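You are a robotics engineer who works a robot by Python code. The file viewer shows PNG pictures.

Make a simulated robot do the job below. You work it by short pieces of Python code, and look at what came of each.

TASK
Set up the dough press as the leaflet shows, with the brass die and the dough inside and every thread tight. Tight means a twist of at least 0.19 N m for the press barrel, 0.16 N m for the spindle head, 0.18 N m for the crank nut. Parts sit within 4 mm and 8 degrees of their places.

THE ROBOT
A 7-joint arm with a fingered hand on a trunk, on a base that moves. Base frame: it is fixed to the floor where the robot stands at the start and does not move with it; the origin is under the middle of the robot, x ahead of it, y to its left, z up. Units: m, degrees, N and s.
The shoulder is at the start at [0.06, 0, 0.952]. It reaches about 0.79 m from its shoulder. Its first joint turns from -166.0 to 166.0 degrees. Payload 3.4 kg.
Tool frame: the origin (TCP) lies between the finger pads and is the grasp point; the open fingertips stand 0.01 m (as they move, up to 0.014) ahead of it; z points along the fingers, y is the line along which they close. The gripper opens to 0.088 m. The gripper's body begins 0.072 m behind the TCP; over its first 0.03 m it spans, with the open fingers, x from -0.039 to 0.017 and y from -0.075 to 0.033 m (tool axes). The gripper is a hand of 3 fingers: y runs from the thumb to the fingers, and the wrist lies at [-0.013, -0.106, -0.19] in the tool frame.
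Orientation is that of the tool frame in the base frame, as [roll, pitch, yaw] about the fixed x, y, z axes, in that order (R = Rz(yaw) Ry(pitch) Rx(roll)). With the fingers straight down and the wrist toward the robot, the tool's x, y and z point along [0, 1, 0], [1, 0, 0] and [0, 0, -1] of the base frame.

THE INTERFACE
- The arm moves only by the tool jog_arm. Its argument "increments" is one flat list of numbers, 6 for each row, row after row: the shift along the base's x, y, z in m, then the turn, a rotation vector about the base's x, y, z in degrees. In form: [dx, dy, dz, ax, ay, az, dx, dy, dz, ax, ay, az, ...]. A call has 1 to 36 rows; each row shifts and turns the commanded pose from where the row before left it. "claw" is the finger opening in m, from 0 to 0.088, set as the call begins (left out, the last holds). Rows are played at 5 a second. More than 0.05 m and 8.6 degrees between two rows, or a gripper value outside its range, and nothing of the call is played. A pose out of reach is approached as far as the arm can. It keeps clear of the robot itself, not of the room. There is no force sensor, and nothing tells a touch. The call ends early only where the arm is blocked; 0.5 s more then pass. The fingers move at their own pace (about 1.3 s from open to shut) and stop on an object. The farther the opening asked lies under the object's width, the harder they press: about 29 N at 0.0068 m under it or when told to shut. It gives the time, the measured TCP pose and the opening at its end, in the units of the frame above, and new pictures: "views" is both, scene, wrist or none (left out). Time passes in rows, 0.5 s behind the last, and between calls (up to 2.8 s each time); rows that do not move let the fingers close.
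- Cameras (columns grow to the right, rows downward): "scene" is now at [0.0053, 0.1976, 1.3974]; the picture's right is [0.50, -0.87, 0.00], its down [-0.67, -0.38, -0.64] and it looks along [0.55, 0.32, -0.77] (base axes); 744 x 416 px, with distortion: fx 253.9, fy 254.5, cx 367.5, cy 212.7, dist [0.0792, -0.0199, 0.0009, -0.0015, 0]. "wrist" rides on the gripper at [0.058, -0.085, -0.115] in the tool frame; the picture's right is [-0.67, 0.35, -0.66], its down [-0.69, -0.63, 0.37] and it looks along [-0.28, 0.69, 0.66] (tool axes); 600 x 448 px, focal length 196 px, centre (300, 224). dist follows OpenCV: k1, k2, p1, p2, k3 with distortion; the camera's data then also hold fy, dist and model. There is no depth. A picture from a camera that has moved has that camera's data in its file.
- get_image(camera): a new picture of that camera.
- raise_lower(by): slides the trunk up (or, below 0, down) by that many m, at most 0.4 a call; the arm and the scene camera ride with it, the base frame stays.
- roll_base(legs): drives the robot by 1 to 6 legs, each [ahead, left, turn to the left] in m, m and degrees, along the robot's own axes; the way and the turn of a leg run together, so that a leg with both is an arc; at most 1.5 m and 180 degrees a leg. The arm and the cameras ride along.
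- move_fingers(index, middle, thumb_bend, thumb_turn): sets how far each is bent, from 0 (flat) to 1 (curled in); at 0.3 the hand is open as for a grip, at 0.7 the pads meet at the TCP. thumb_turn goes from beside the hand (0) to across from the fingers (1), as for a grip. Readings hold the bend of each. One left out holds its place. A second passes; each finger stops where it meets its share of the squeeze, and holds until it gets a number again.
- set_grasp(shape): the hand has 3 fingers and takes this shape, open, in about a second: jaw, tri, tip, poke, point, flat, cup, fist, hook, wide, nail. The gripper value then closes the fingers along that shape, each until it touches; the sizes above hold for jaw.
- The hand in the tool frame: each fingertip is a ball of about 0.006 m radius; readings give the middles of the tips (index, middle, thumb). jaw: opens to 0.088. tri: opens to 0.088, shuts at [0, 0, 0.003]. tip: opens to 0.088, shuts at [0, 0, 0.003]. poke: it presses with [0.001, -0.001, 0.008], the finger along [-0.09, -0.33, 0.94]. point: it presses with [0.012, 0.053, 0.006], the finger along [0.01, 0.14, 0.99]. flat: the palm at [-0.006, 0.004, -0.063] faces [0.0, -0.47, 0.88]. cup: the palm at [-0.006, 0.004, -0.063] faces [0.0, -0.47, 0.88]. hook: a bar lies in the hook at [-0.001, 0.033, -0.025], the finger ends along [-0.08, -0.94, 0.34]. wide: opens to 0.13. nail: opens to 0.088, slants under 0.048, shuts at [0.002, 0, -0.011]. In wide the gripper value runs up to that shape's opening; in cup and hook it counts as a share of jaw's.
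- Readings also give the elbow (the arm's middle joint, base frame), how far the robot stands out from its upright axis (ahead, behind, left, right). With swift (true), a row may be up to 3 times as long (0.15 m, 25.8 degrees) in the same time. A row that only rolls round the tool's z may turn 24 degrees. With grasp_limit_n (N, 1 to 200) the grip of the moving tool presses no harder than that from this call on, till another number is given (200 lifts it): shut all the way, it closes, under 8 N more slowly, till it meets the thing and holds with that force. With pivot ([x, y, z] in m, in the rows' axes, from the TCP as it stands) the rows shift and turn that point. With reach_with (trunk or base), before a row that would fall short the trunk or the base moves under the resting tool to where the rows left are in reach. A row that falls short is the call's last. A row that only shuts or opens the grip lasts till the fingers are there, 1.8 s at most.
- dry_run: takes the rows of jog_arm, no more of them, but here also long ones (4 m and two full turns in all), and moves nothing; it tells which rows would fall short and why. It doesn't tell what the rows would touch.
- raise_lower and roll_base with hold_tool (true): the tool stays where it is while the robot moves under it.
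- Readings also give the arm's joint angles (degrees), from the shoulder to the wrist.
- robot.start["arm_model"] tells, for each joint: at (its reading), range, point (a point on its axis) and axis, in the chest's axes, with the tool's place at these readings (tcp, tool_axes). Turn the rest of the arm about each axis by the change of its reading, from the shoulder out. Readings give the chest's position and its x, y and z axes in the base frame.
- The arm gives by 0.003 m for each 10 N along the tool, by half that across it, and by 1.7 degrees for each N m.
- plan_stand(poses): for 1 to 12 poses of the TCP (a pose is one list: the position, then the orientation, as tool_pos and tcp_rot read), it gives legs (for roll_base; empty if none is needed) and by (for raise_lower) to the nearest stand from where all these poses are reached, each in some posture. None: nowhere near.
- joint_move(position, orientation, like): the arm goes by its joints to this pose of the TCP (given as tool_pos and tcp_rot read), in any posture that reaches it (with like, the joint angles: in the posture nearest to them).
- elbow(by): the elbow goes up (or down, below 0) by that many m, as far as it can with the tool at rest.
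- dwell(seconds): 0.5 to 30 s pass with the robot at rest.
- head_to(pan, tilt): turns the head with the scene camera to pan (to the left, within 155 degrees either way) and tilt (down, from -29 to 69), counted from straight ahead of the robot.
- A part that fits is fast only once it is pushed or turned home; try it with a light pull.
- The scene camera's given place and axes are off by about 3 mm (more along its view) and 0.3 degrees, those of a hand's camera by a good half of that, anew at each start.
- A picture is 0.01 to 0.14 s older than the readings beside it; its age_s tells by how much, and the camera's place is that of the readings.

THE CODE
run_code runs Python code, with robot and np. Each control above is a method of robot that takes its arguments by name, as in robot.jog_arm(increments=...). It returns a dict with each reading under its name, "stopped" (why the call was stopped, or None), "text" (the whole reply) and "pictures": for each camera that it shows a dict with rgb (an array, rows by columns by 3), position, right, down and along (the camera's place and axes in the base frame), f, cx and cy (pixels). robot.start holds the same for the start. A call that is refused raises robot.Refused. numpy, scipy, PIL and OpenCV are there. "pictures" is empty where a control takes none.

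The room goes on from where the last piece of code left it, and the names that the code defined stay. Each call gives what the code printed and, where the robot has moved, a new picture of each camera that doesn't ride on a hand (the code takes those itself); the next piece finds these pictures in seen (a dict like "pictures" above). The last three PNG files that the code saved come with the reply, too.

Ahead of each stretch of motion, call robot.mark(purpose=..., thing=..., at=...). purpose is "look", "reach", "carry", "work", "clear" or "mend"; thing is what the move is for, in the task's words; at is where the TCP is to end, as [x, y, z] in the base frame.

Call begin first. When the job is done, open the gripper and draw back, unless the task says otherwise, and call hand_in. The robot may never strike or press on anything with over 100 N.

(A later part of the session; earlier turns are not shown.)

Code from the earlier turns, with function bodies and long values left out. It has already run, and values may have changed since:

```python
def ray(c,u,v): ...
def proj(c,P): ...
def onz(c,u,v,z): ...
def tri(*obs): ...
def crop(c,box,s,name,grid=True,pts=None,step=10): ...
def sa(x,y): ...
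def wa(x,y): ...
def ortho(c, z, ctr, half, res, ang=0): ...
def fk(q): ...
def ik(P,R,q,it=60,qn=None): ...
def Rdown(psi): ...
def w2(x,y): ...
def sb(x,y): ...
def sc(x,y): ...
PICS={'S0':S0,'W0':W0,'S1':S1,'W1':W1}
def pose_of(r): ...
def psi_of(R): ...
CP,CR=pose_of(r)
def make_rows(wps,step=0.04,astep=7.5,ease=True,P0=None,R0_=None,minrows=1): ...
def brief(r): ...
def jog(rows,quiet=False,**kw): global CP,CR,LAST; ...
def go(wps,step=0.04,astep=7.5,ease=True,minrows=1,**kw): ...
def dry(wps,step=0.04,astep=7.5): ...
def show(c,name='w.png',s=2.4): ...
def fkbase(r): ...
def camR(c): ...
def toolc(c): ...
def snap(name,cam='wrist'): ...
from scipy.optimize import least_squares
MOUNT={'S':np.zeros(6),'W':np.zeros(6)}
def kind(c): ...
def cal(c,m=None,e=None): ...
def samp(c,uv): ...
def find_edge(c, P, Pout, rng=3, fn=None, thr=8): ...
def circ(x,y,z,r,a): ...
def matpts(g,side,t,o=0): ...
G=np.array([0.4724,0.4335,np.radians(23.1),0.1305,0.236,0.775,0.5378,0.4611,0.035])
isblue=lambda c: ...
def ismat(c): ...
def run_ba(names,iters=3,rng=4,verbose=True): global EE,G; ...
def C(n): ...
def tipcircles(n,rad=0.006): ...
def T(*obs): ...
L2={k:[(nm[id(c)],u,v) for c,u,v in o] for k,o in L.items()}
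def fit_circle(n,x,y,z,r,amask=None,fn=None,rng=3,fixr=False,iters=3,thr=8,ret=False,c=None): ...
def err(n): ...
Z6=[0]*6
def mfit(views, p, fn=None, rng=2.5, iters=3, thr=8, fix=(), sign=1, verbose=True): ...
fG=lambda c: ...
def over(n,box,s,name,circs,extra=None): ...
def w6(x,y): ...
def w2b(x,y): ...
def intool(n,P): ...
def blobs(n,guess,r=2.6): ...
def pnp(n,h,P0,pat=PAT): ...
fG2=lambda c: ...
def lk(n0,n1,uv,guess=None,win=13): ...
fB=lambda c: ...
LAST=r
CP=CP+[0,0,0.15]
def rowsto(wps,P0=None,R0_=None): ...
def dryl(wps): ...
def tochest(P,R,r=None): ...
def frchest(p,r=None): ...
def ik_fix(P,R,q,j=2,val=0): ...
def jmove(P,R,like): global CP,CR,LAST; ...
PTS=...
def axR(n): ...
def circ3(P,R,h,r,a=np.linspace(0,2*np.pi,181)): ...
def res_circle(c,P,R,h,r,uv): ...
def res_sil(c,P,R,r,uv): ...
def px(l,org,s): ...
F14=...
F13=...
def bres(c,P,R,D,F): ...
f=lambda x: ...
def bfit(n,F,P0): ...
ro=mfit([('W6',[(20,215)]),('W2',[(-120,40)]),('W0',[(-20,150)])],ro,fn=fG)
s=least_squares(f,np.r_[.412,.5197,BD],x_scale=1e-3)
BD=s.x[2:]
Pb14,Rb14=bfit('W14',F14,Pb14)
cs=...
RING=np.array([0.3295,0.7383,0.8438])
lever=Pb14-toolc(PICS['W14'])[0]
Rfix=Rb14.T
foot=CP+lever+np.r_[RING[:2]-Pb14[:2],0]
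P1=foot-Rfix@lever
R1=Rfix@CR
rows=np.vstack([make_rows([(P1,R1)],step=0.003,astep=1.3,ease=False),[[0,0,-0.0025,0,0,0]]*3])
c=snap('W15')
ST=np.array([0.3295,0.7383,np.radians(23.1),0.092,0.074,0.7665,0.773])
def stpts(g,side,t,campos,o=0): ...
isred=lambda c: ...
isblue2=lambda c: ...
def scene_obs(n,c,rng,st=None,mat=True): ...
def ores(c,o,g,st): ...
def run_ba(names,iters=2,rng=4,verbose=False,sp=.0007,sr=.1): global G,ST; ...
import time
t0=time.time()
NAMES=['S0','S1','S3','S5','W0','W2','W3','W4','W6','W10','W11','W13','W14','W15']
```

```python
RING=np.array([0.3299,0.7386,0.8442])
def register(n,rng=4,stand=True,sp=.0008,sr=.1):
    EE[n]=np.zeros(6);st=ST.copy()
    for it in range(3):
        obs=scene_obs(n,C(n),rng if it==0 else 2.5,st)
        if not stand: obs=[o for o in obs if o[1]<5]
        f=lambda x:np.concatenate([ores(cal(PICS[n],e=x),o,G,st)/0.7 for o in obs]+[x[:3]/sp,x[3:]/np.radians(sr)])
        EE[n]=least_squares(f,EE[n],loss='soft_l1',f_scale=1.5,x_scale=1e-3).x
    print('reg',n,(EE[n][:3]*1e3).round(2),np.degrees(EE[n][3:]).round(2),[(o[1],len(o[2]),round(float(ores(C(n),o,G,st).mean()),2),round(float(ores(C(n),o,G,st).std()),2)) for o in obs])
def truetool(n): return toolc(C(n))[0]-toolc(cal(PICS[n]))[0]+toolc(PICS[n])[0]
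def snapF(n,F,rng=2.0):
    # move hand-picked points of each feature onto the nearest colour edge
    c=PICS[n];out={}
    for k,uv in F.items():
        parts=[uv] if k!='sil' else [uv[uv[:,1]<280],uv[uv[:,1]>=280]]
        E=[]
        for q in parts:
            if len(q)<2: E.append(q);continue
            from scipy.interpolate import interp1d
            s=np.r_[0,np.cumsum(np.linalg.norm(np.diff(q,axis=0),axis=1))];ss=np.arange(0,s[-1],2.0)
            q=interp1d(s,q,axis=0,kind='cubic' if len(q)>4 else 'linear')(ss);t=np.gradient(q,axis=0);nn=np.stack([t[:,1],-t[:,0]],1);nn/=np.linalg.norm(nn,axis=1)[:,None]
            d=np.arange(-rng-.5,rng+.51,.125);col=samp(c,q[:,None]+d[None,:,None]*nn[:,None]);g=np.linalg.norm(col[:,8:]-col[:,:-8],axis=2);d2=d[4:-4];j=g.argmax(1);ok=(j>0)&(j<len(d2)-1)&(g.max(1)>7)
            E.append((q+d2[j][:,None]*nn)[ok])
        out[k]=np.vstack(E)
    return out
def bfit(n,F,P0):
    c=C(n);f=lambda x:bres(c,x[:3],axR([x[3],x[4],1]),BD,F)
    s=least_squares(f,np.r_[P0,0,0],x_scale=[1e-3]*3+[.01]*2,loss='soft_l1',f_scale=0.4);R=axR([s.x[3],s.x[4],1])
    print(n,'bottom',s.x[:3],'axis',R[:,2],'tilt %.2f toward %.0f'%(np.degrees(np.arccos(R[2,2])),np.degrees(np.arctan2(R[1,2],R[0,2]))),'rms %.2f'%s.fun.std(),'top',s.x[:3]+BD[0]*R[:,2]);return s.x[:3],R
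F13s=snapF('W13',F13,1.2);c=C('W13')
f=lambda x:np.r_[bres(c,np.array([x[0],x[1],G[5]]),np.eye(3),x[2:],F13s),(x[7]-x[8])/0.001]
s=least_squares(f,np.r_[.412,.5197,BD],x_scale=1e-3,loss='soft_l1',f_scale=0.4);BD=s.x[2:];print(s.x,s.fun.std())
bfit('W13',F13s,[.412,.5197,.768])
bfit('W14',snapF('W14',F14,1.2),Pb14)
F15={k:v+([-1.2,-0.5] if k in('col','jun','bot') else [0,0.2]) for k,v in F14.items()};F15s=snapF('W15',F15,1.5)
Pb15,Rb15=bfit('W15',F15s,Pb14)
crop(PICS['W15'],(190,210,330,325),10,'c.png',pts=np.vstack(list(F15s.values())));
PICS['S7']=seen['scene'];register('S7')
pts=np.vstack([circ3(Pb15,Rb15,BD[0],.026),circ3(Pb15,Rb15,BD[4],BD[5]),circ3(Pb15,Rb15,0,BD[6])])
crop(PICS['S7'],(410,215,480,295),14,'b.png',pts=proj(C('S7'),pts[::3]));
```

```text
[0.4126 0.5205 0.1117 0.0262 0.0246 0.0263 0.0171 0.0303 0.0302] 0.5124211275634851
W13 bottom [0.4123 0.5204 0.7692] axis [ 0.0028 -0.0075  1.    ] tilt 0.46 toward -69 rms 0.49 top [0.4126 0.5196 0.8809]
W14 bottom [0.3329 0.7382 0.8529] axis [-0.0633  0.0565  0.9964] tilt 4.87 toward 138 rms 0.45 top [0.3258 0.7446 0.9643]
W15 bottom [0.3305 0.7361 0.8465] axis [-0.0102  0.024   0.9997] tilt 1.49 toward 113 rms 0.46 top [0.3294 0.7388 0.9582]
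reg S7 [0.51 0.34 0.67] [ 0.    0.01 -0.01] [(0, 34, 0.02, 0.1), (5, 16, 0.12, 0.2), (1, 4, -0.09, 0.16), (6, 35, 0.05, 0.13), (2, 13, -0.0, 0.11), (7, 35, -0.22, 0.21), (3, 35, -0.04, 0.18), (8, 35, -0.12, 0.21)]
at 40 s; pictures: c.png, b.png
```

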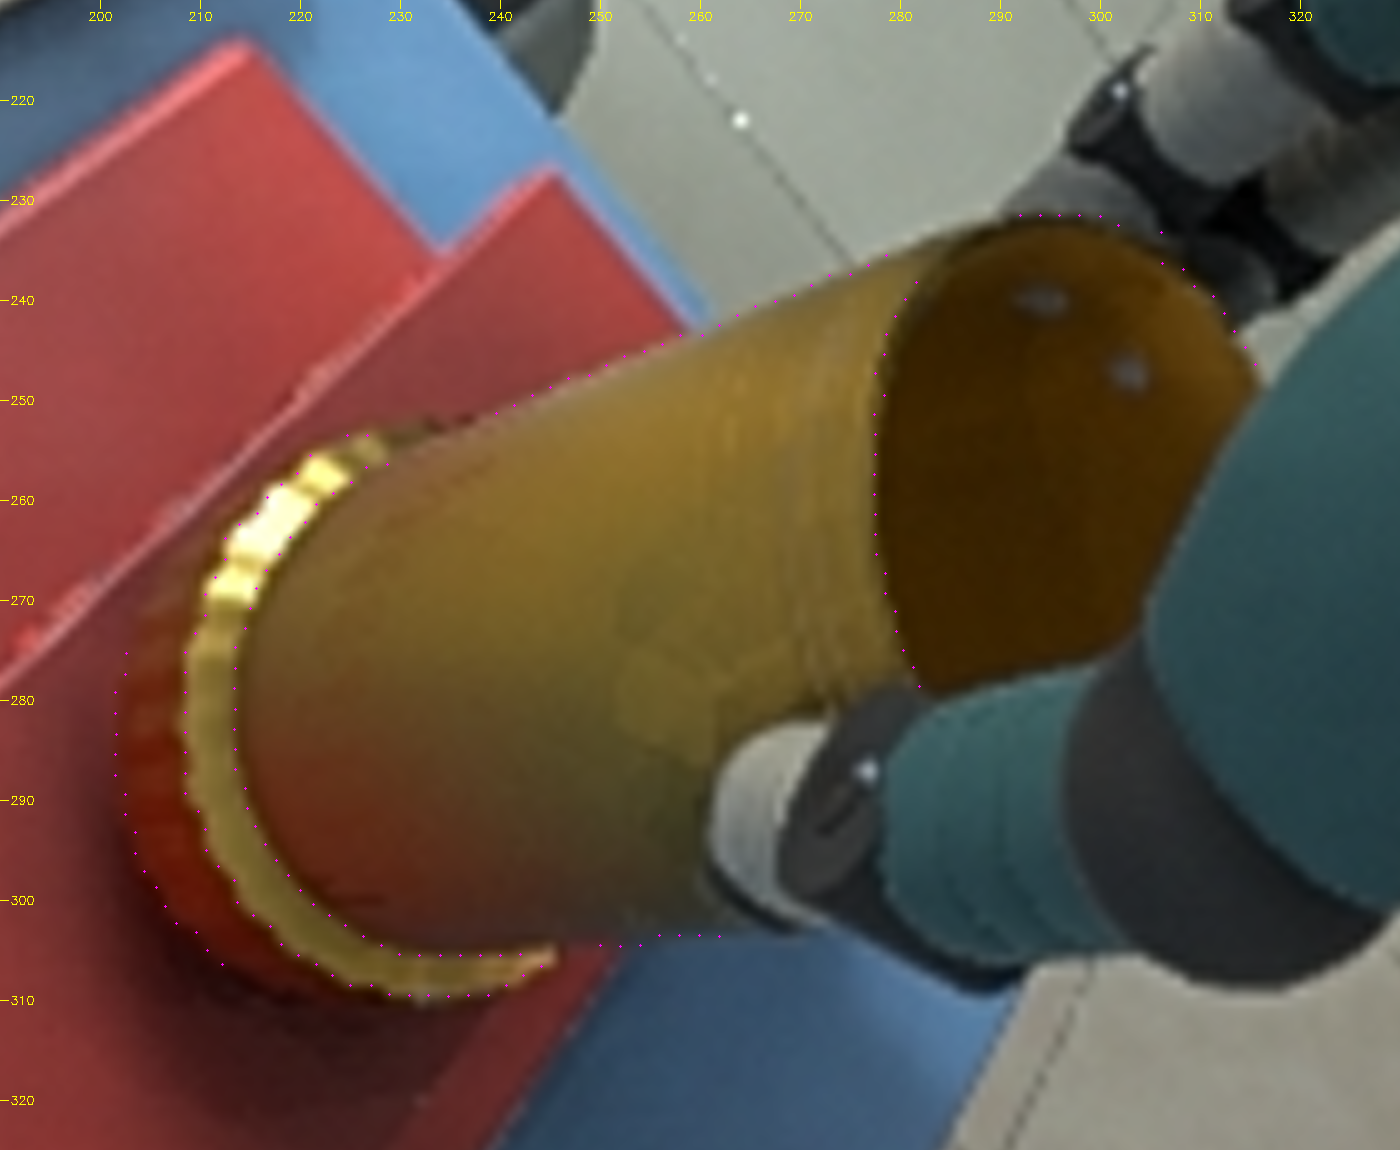

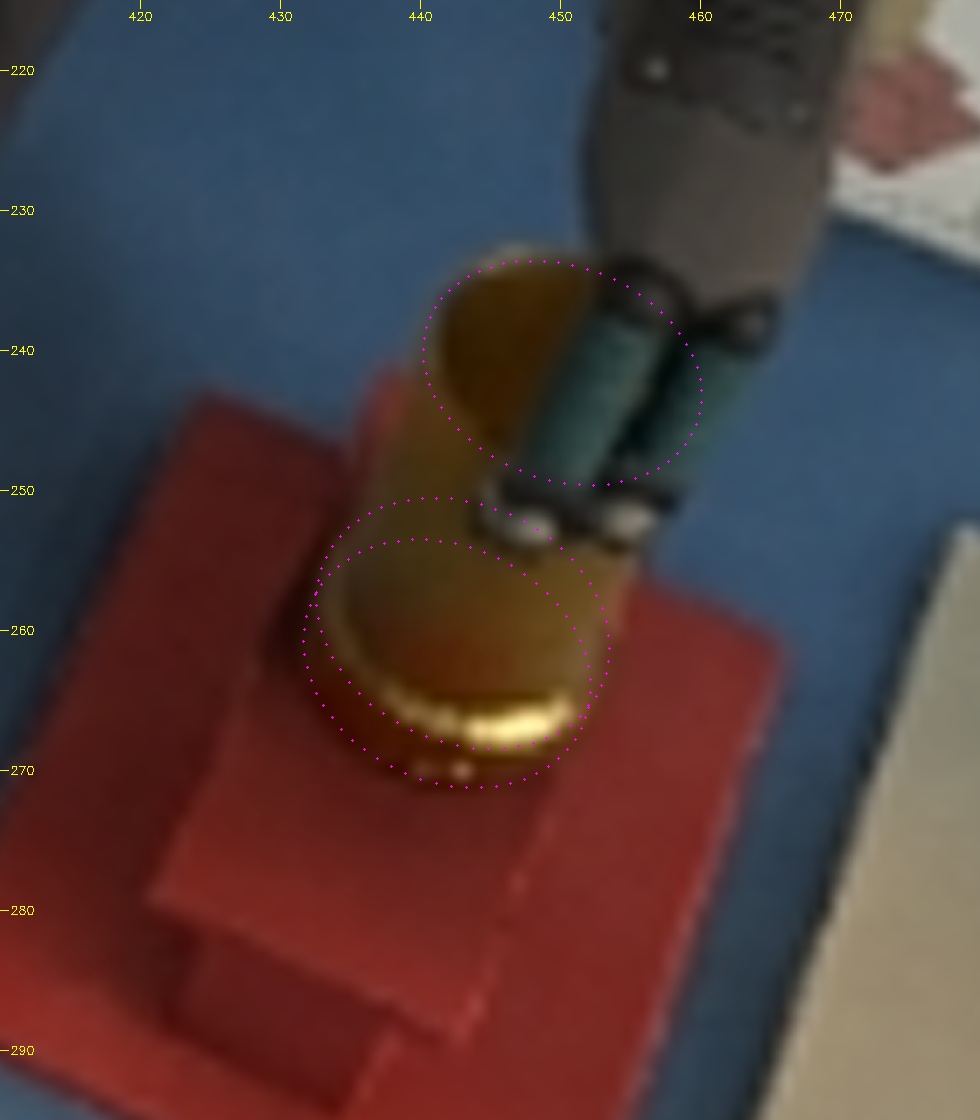

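```python
lever=Pb15-toolc(PICS['W15'])[0];Rfix=Rb15.T
foot=CP+lever+np.r_[RING[:2]-Pb15[:2],0]
P1=foot-Rfix@lever;R1=Rfix@CR
robot.mark(purpose='carry',thing='press barrel',at=(P1+[0,0,-0.006]).tolist())
rows=np.vstack([make_rows([(P1,R1)],step=0.003,astep=0.8,ease=False),[[0,0,-0.002,0,0,0]]*3])
jog(rows)
c=snap('W16');register('W16')
F16s=snapF('W16',F15,2);Pb16,Rb16=bfit('W16',F16s,Pb15)
crop(c,(190,210,330,325),10,'c.png',pts=np.vstack(list(F16s.values())));
```

```text
t 41.2 pos [0.3326 0.7334 0.9453] psi -150.0 rot [178.7, 5.8, -60.1] w 0.0355 stop None 
   err mm [ 0.6  0.9 -0.8] rot err [-0.18  0.   -0.05] q [-10.4, 59.5, 21.7, 52.6, -1.3, 104.9, -161.0] 
   tips [[0.0052, 0.026, 0.0028], [-0.0087, 0.0281, 0.0042], [0.0002, -0.0294, 0.0032]] bend [0.52, 0.5, 0.55, 1.0]
W16 rest pose [0.3331 0.7334 0.9471] psi -150.11 err mm [1.1 0.8 0.9] rot err [ 0.13 -0.1  -0.2 ]
reg W16 [-0.17 -0.61  0.47] [ 0.05 -0.02  0.02] [(5, 35, -0.03, 0.43), (1, 43, 0.04, 0.06), (6, 11, -0.53, 0.22), (7, 24, 0.17, 0.48), (8, 35, 0.03, 0.27)]
W16 bottom [0.3289 0.7384 0.8417] axis [ 0.0011 -0.0029  1.    ] tilt 0.18 toward -70 rms 0.55 top [0.329  0.7381 0.9534]
at 41 s; pictures: scene, c.png
```

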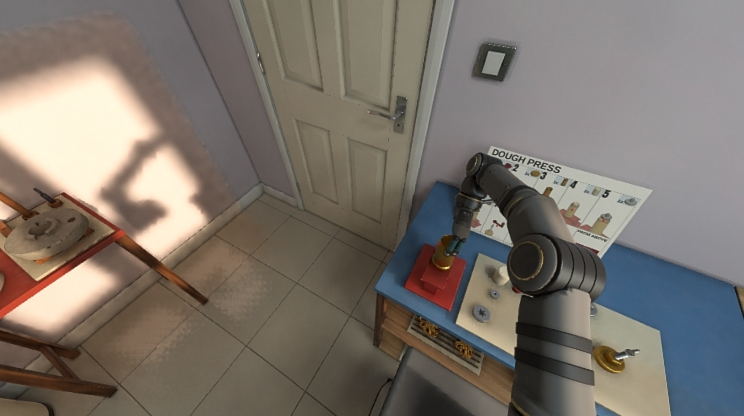

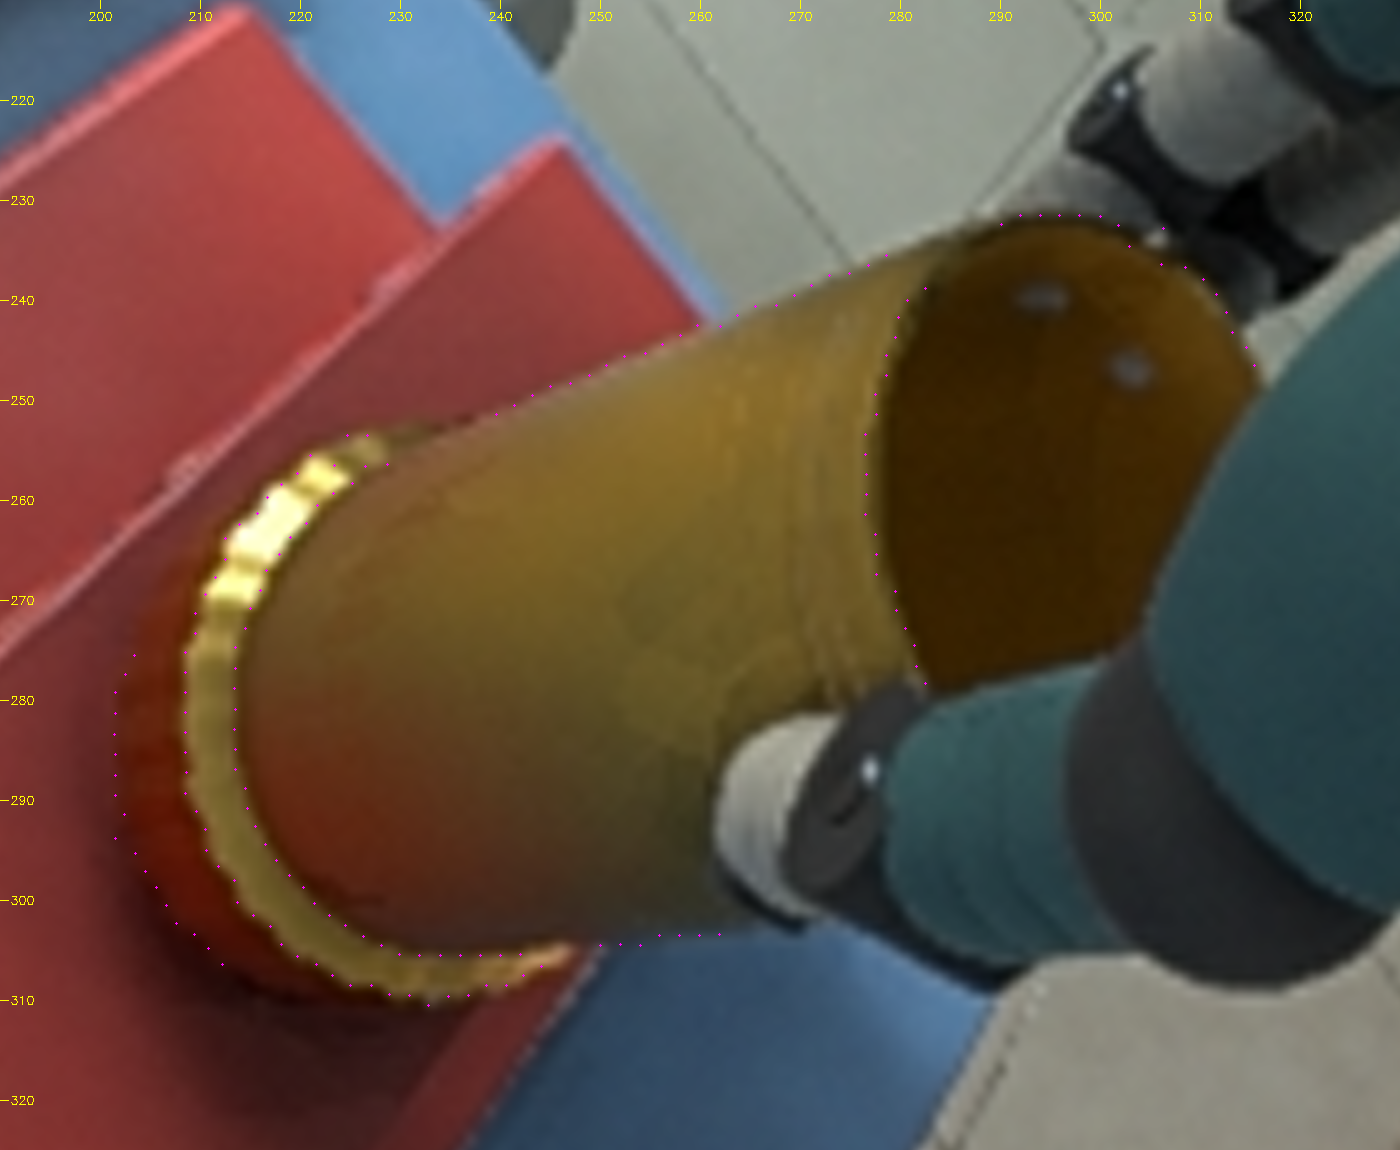

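```python
robot.mark(purpose='mend',thing='press barrel',at=[0.3295,0.7385,0.930])
AXIS=np.array([0.3295,0.7386]);OFFB=np.array([-0.001,-0.001,0])
def onaxis(psi,z,off=None,ax=None):
    off=OFFB if off is None else off;ax=AXIS if ax is None else ax
    R=Rdown(psi);return np.r_[ax,z]-R@off,R
P1,R1=onaxis(215,0.930)
rows=np.vstack([[0,0,-0.001,0,0,0],Z6,make_rows([(P1+[0,0,0.012],R1),(P1,R1)],step=0.006,astep=2.5,ease=False,P0=CP+[0,0,-0.001])])
jog(rows,claw=0.072)
c=snap('W17');register('W17');crop(c,(190,210,330,325),10,'c.png');
```

```text
t 43.4 pos [0.3303 0.7387 0.9297] psi -145.0 rot [179.8, 0.1, -55.0] w 0.0693 stop None 
   err mm [ 1.   1.5 -0.3] rot err [-0.03  0.22  0.  ] q [-15.2, 62.3, 20.0, 49.9, -6.6, 105.4, -161.0] 
   tips [[0.0048, 0.0424, 0.003], [-0.0094, 0.0422, 0.0029], [0.0002, -0.0415, 0.0024]] bend [0.37, 0.37, 0.39, 0.99]
W17 rest pose [0.3303 0.7393 0.9286] psi -145.01 err mm [ 1.1  2.1 -1.4] rot err [ 0.22  0.28 -0.01]
reg W17 [ 0.06 -1.   -0.82] [ 0.04 -0.06  0.09] [(5, 29, 0.01, 0.48), (1, 51, 0.06, 0.08), (6, 9, -0.5, 0.13), (7, 20, 0.13, 0.42), (8, 35, 0.04, 0.26)]
at 43 s; pictures: scene, c.png
```

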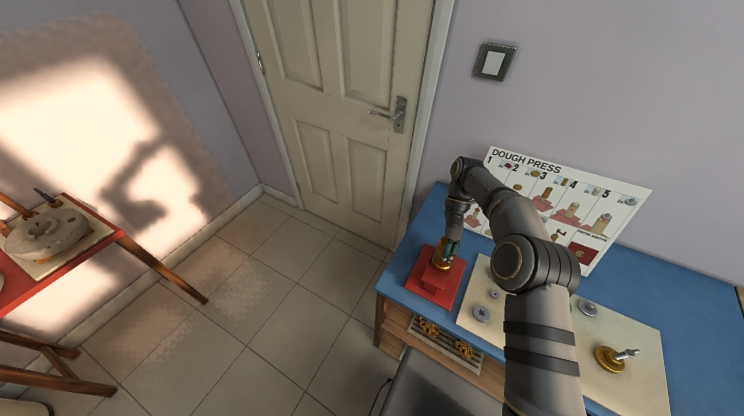

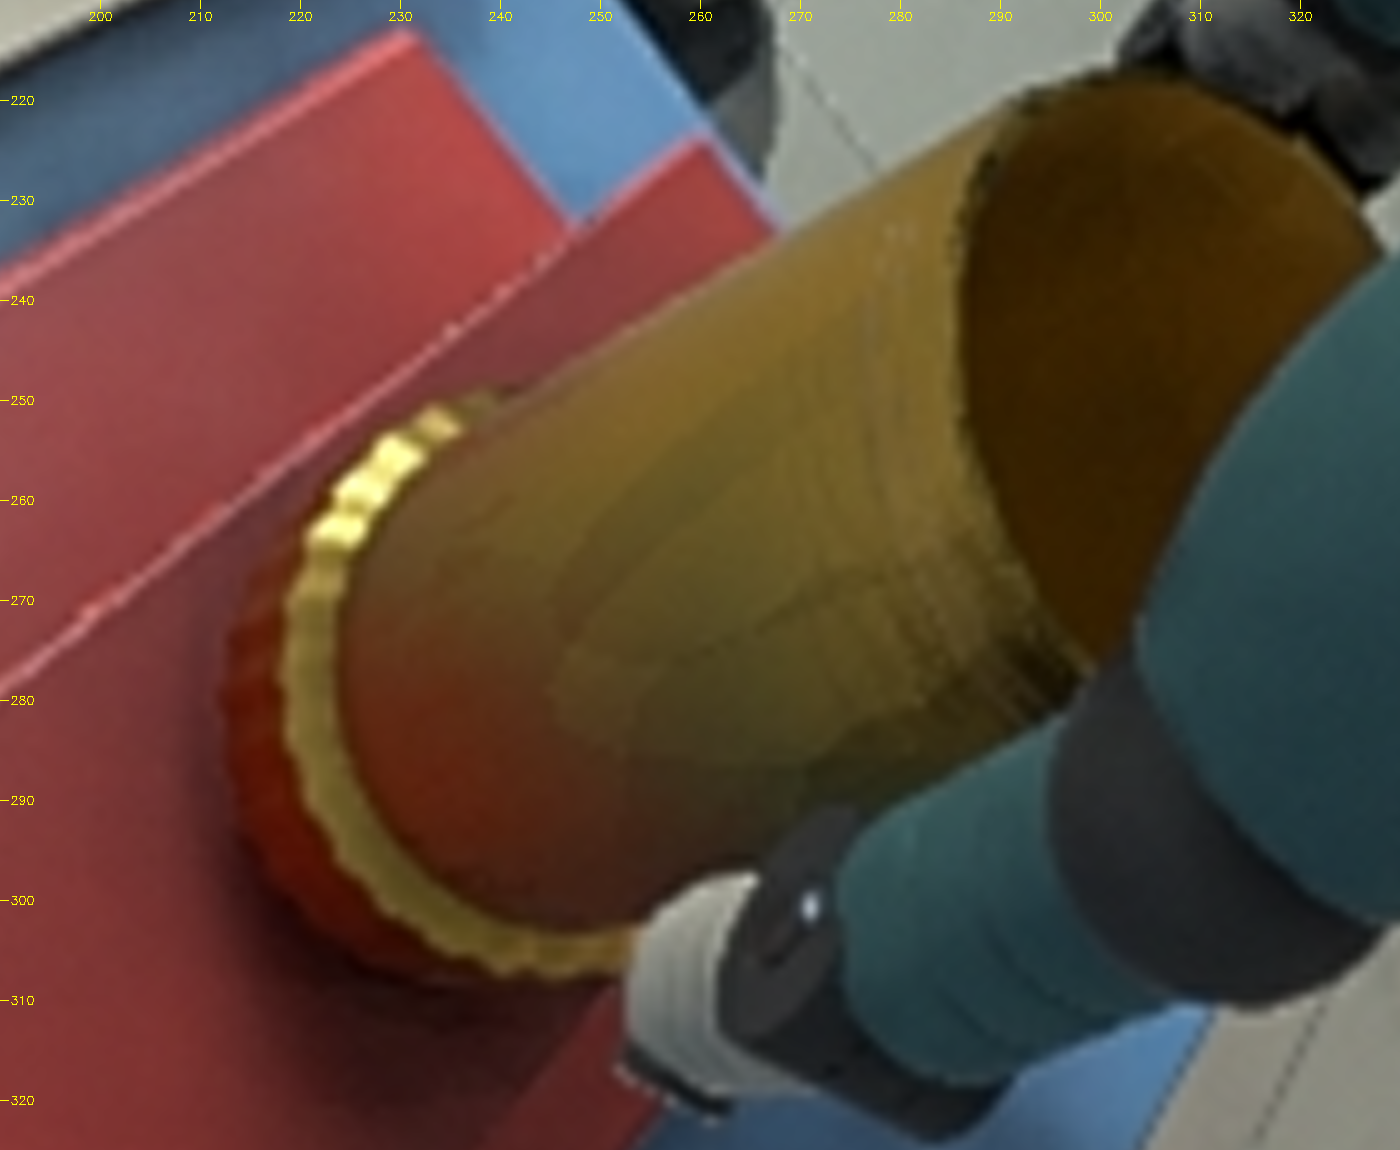

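```python
def autoF(n,P,R=np.eye(3),rng=2.0):
    c=C(n);a0=np.arctan2(*(c['position']-P)[[1,0]]);H,rf,rn,rs,hc,rc,rb=BD;F={}
    def arc(h,r,d0,d1): return proj(c,circ3(P,R,h,r,a0+np.radians(np.linspace(d0,d1,12))))
    F['far']=arc(H,rf,-170,-85);F['near']=arc(H,rn,-70,10);F['col']=arc(hc,rc,-65,60);F['jun']=arc(hc,rs,-55,55);F['bot']=arc(0.0005,rb,-15,35)
    D=np.linalg.norm((c['position']-P)[:2]);aa=a0-np.arccos(rs/D)
    F['sil']=proj(c,P+np.array([[rs*np.cos(aa),rs*np.sin(aa),h] for h in np.linspace(0.035,0.1,4)])@R.T)
    return snapF(n,F,rng)
def bup(n,P,rng=2.5,draw=None):
    for it in range(2):
        F=autoF(n,np.array(P),rng=rng if it==0 else 1.5);c=C(n)
        s=least_squares(lambda x:bres(c,x,np.eye(3),BD,F),P,x_scale=1e-3,loss='soft_l1',f_scale=0.4);P=s.x
    print(n,'upright fit',P,'rms %.2f'%s.fun.std(),'in tool',intool(n,P));bfit(n,F,P)
    s=least_squares(lambda x:bres(c,np.r_[AXIS,x],np.eye(3),BD,F),[P[2]],x_scale=1e-3,loss='soft_l1',f_scale=0.4);print('  z on axis %.4f'%s.x[0])
    if draw: crop(PICS[n],(190,205,335,325),9,draw,pts=np.vstack(list(F.values())))
    return P
bup('W13',[.4126,.5205,.7684])
Pb17=bup('W17',[.3295,.7386,.8417],draw='c.png')
```

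```text
W13 upright fit [0.4126 0.5205 0.7684] rms 0.54 in tool [-0.0007  0.0012  0.0941]
W13 bottom [0.4124 0.5203 0.7696] axis [ 0.0015 -0.0111  0.9999] tilt 0.64 toward -82 rms 0.51 top [0.4125 0.5191 0.8813]
  z on axis 0.3595
W17 upright fit [0.3293 0.7383 0.8424] rms 0.52 in tool [0.0007 0.0013 0.0862]
W17 bottom [0.3292 0.7384 0.8418] axis [-0.0046 -0.0041  1.    ] tilt 0.36 toward -139 rms 0.51 top [0.3286 0.738  0.9536]
  z on axis 0.8428
at 43 s; pictures: c.png
```

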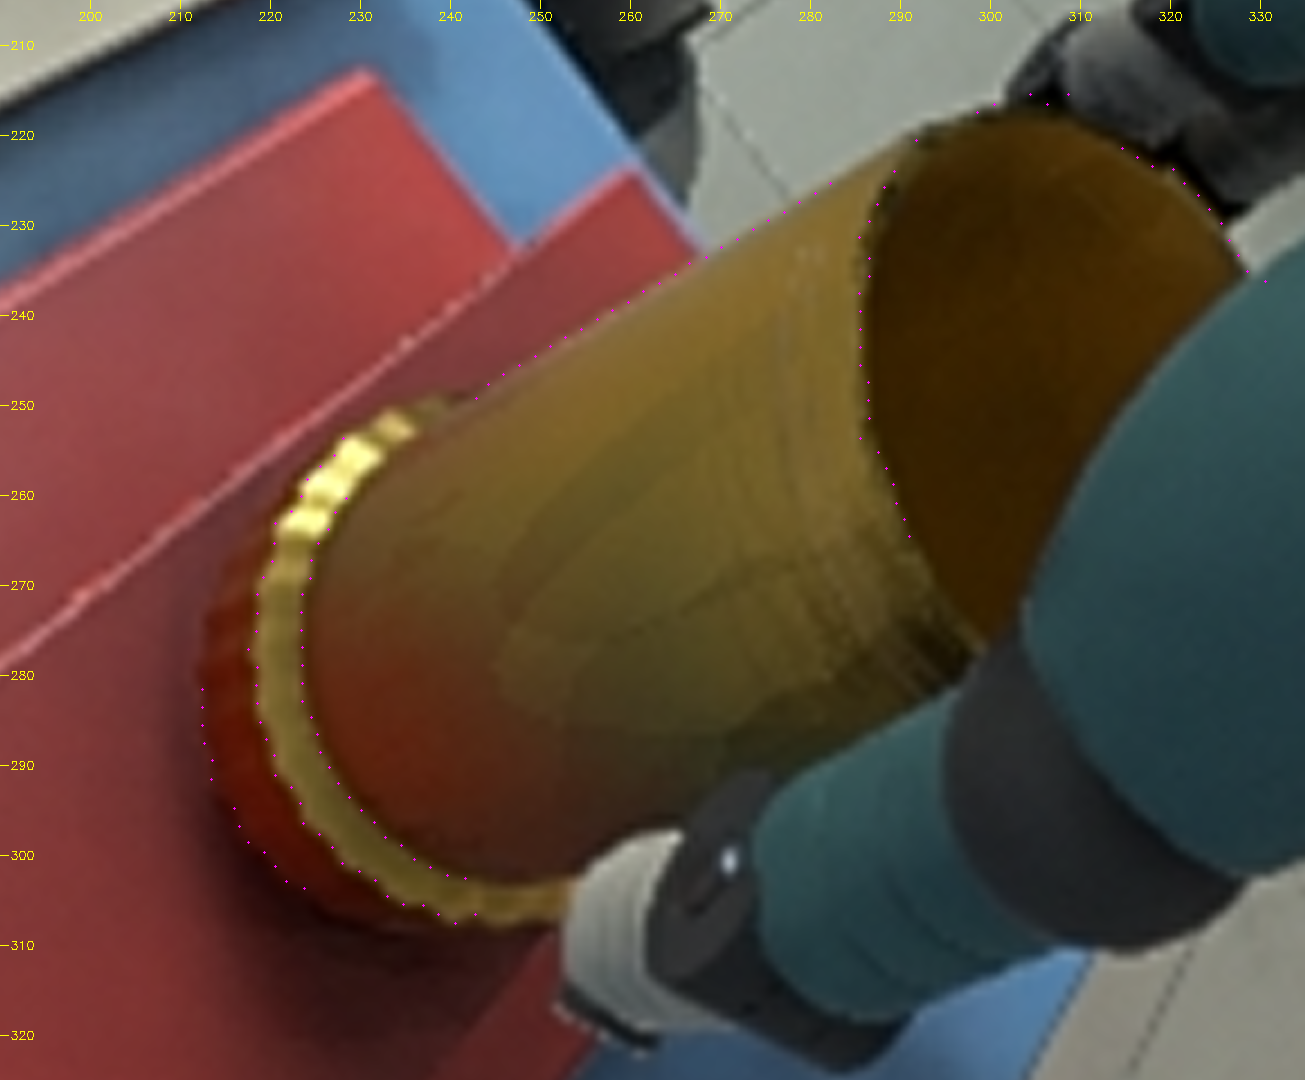

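```python
AXIS=np.array([0.3294,0.7385]);OFFB=np.array([-0.0005,-0.0005,0])
def turn_rows(p0,p1,z0,z1,per=8.0,off=None,ax=None,ramp=True):
    n=int(np.ceil(abs(p1-p0)/per));w=np.ones(n+1) if ramp else np.ones(n)
    if ramp: w[0]=w[-1]=0.5
    f=np.cumsum(w)/w.sum()
    return rowsto([onaxis(p0+(p1-p0)*t,z0+(z1-z0)*t,off,ax) for t in f])
def standfit(n):
    EE[n]=np.zeros(6);st=ST.copy()
    for it in range(3):
        obs=scene_obs(n,C(n),5 if it==0 else 2.5,st)
        f=lambda x:np.concatenate([ores(cal(PICS[n],e=x[:6]),o,G,np.r_[x[6:],ST[3:]])/0.7 for o in obs]+[x[:3]/.0008,x[3:6]/np.radians(.1),(x[6:]-ST[:3])/[.01,.01,.2]])
        s=least_squares(f,np.r_[EE[n],st[:3]],loss='soft_l1',f_scale=1.5,x_scale=1e-3);EE[n]=s.x[:6];st[:3]=s.x[6:]
    print(n,'stand shift mm',((st[:2]-ST[:2])*1e3).round(1),'turn %.2f'%np.degrees(st[2]-ST[2]),[(o[1],len(o[2])) for o in obs if o[1]>4]);return st
robot.mark(purpose='work',thing='press barrel',at=[0.3294,0.7385,0.927])
P1,R1=onaxis(215,0.930)
jog(rowsto([(P1,R1)])*[1,1,1,1,1,1],claw=0.0,quiet=True) if False else None
jog(Z6,claw=0.0,grasp_limit_n=200)
rows=turn_rows(215,35,0.9285,0.9272)
jog(rows)
c=snap('W18');standfit('W18');register('W18');Pb18=bup('W18',[*AXIS,.841],draw='c.png')
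```

```text
t 44.9 pos [0.3301 0.7384 0.9296] psi -145.0 rot [179.8, 0.1, -55.0] w 0.0455 stop None 
   err mm [ 0.8  1.2 -0.4] rot err [-0.03  0.22  0.  ] q [-15.2, 62.2, 20.0, 50.1, -6.6, 105.3, -161.0] 
   tips [[0.0046, 0.0279, 0.0027], [-0.0099, 0.0277, 0.0028], [0.0002, -0.0307, 0.0029]] bend [0.5, 0.5, 0.48, 1.0]
t 50.4 pos [0.3299 0.7402 0.9273] psi 34.9 rot [179.7, -0.1, 124.9] w 0.0376 stop None 
   err mm [0.4 1.  0.1] rot err [ 0.25 -0.19 -0.1 ] q [-68.1, 24.8, -43.5, 122.7, 55.0, 5.3, -32.4] 
   tips [[0.0051, 0.0259, 0.0029], [-0.0091, 0.027, 0.0027], [0.0002, -0.0307, 0.0029]] bend [0.51, 0.51, 0.55, 1.0]
W18 rest pose [0.3288 0.7398 0.9281] psi 34.86 err mm [-0.7  0.6  0.9] rot err [-0.01 -0.15 -0.14]
W18 stand shift mm [-0.3  0.6] turn 0.05 [(5, 10), (6, 35), (7, 35), (8, 26)]
reg W18 [ 0.44 -0.12  0.54] [ 0.2  -0.06 -0.02] [(0, 54, 0.03, 0.13), (5, 9, 0.13, 0.18), (6, 35, 0.02, 0.1), (7, 35, -0.04, 0.54), (8, 26, 0.05, 0.11), (4, 24, -0.17, 0.19)]
W18 upright fit [0.3308 0.7388 0.8399] rms 0.45 in tool [-0.0018  0.0009  0.0881]
W18 bottom [0.3308 0.7386 0.8404] axis [-0.0034  0.0018  1.    ] tilt 0.22 toward 153 rms 0.43 top [0.3304 0.7388 0.9521]
  z on axis 0.8420
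at 50 s; pictures: scene, c.png
```

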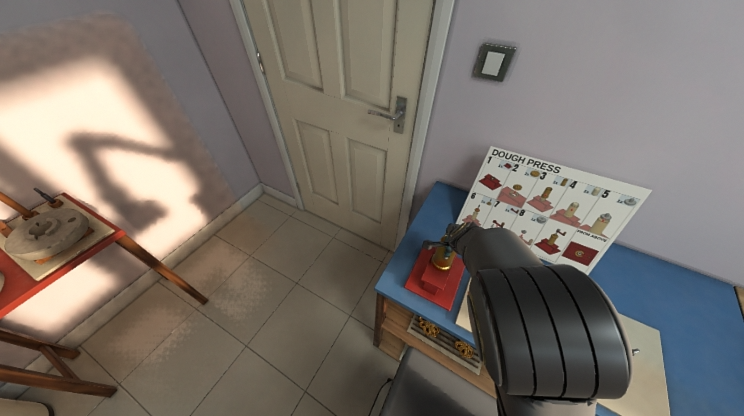

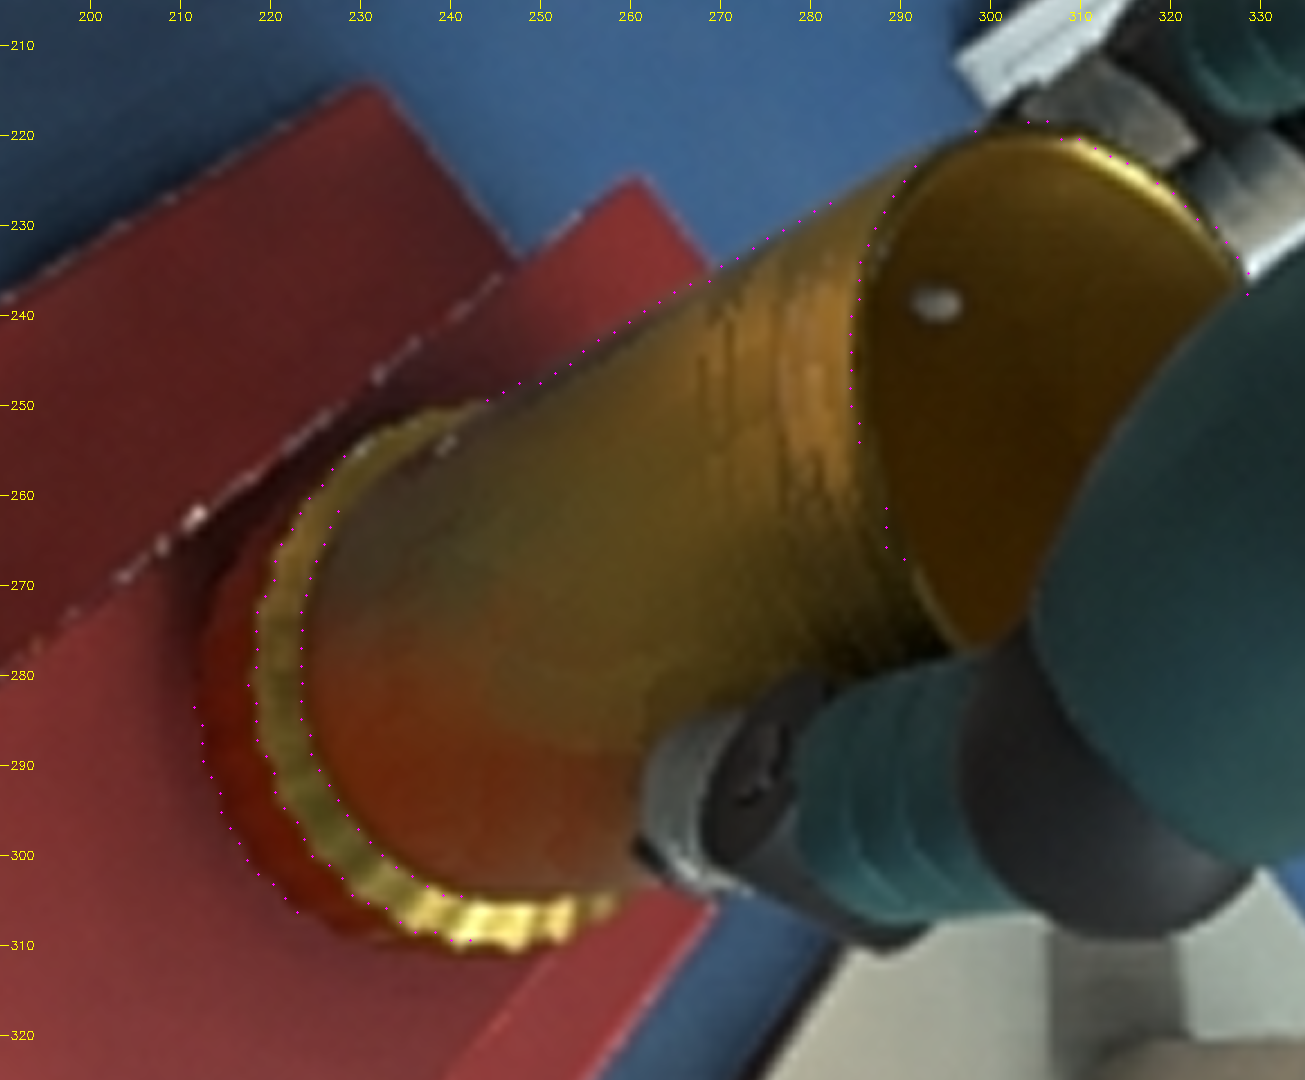

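```python
AXIS=np.array([0.3298,0.7386])
dryl([onaxis(p_,0.926) for p_ in range(20,-150,-15)])
jog(turn_rows(35,-55,0.9268,0.9258))
c=snap('W19');standfit('W19');register('W19');Pb19=bup('W19',[*AXIS,.839],draw='c.png')
```

```text
every row is in reach
t 53.5 pos [0.331  0.7394 0.9262] psi -55.0 rot [179.8, -0.1, 35.0] w 0.0373 stop None 
   err mm [0.5 0.9 0.4] rot err [-0.11 -0.2  -0.  ] q [-85.4, 82.5, -85.5, 85.4, 45.1, 80.0, 83.4] 
   tips [[0.0051, 0.0278, 0.0028], [-0.0101, 0.0271, 0.0027], [0.0003, -0.0299, 0.0031]] bend [0.51, 0.51, 0.55, 1.0]
W19 rest pose [0.331  0.7396 0.9271] psi -55.14 err mm [0.5 1.1 1.3] rot err [-0.05 -0.05 -0.14]
W19 stand shift mm [-0.3  0.7] turn -0.38 [(5, 35), (6, 13), (7, 12), (8, 13)]
reg W19 [-0.8  -0.58  0.66] [ 0.17 -0.06 -0.2 ] [(0, 70, -0.06, 0.09), (5, 35, 0.1, 0.33), (6, 13, 0.11, 0.1), (7, 11, -0.12, 0.56), (3, 32, 0.12, 0.13), (8, 13, -0.23, 0.09), (4, 32, 0.05, 0.29)]
W19 upright fit [0.3304 0.738  0.8397] rms 0.56 in tool [-0.0014  0.0009  0.0873]
W19 bottom [0.33   0.7376 0.8382] axis [ 0.0113 -0.0102  0.9999] tilt 0.87 toward -42 rms 0.50 top [0.3313 0.7365 0.9499]
  z on axis 0.8407
at 53 s; pictures: scene, c.png
```

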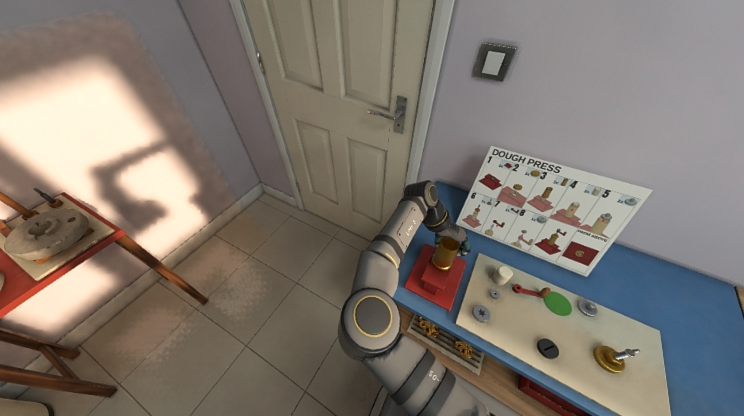

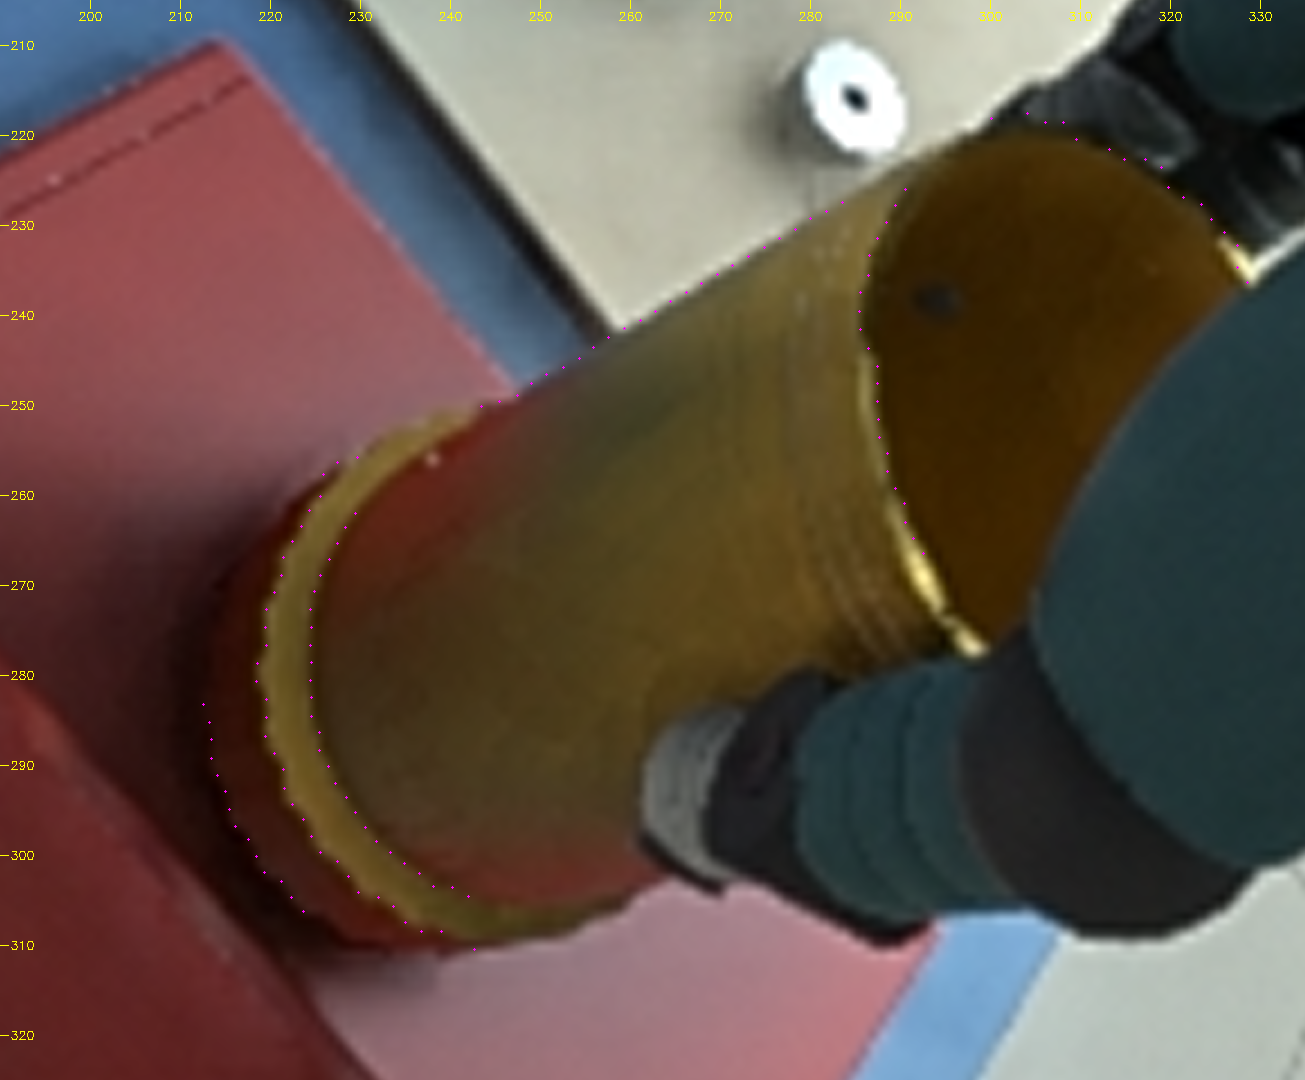

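```python
jog(turn_rows(-55,-135,0.9257,0.9249))
c=snap('W20');standfit('W20');register('W20');Pb20=bup('W20',[*AXIS,.839],draw='c.png');print(LAST['elbow'])
```

```text
t 56.2 pos [0.3298 0.7356 0.9266] psi -134.8 rot [179.7, -0.1, -44.8] w 0.0369 stop None 
   err mm [ 0.  -2.3  1.7] rot err [-0.28  0.14  0.2 ] q [-49.7, 75.4, -62.3, 49.2, 50.2, 115.8, 163.2] 
   tips [[0.0051, 0.0278, 0.0028], [-0.0101, 0.0271, 0.0027], [0.0003, -0.0299, 0.0031]] bend [0.51, 0.51, 0.55, 1.0]
W20 rest pose [0.3319 0.7362 0.9255] psi -134.86 err mm [ 2.1 -1.7  0.6] rot err [-0.11  0.04  0.14]
W20 stand shift mm [0.6 0.5] turn 0.04 [(5, 21), (6, 8), (7, 31), (8, 35)]
reg W20 [ 1.06  0.76 -0.48] [ 0.16  0.01 -0.18] [(5, 20, -0.14, 0.47), (1, 61, 0.08, 0.11), (6, 8, -0.73, 0.21), (7, 31, 0.18, 0.43), (8, 35, 0.05, 0.29), (4, 10, -0.87, 0.89)]
W20 upright fit [0.3294 0.7381 0.8397] rms 0.59 in tool [-0.0031  0.0003  0.0858]
W20 bottom [0.3293 0.7385 0.8403] axis [ 0.0067 -0.0046  1.    ] tilt 0.47 toward -35 rms 0.58 top [0.33  0.738 0.952]
  z on axis 0.8406
[0.1447, 0.6414, 1.1539]
at 56 s; pictures: scene, c.png
```

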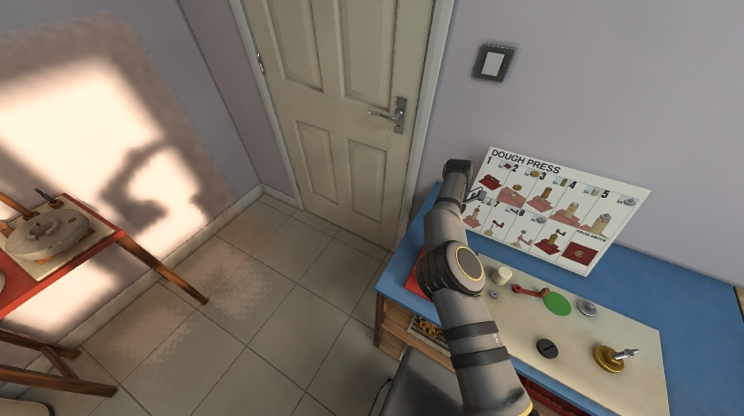

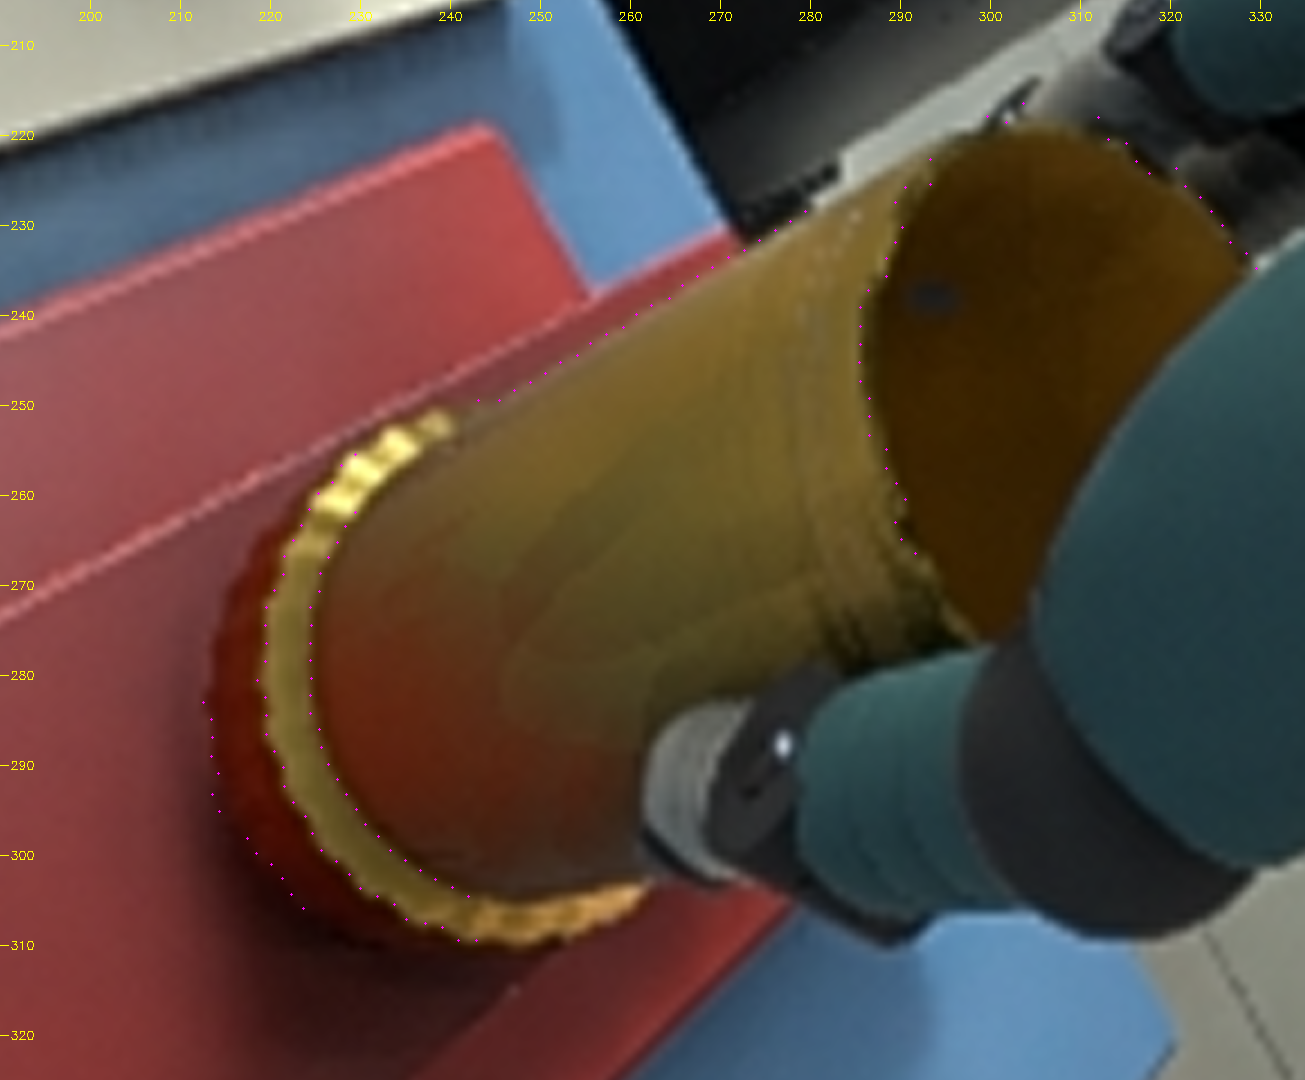

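```python
def roll_rows(deg,per=16):
    n=int(np.ceil(abs(deg)/per));w=np.ones(n+1);w[0]=w[-1]=0.5;w=w/w.sum()*deg
    return np.array([[0,0,0,0,0,x] for x in w])
robot.mark(purpose='reach',thing='press barrel',at=[0.3298,0.7386,0.9255])
P1,R1=onaxis(215,0.9258)
rows=np.vstack([np.r_[P1-CP,0,0,0],Z6,roll_rows(350)])
jog(rows,claw=0.078)
c=snap('W21');standfit('W21');register('W21');Pb21=bup('W21',[*AXIS,.839],draw='c.png');print(LAST['elbow'])
```

```text
t 63.2 pos [0.33   0.7376 0.9242] psi -145.2 rot [-179.9, 0.0, -55.2] w 0.0793 stop None 
   err mm [ 0.3 -0.3 -1.6] rot err [ 0.06 -0.08 -0.2 ] q [0.4, 76.2, 65.0, 50.3, -42.6, 111.5, -144.8] 
   tips [[0.0046, 0.0445, 0.0039], [-0.0099, 0.0445, 0.0045], [0.0003, -0.0457, 0.0032]] bend [0.34, 0.34, 0.33, 0.98]
W21 rest pose [0.3317 0.7388 0.9237] psi -145.28 err mm [ 2.1  0.9 -2.1] rot err [ 0.22 -0.17 -0.28]
W21 stand shift mm [-0.  -0.8] turn 0.16 [(5, 13), (6, 9), (7, 18), (8, 35)]
reg W21 [0.41 0.09 1.03] [-0.08  0.07  0.09] [(5, 13, -0.01, 0.53), (1, 49, 0.04, 0.09), (6, 9, -0.45, 0.19), (7, 18, 0.04, 0.24), (8, 35, -0.03, 0.3)]
W21 upright fit [0.3286 0.7383 0.838 ] rms 0.42 in tool [-0.0012  0.0032  0.0857]
W21 bottom [0.3286 0.7382 0.838 ] axis [0.0003 0.0007 1.    ] tilt 0.04 toward 71 rms 0.42 top [0.3287 0.7383 0.9498]
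  z on axis 0.8396
[0.263, 0.5295, 1.1515]
at 63 s; pictures: scene, c.png
```

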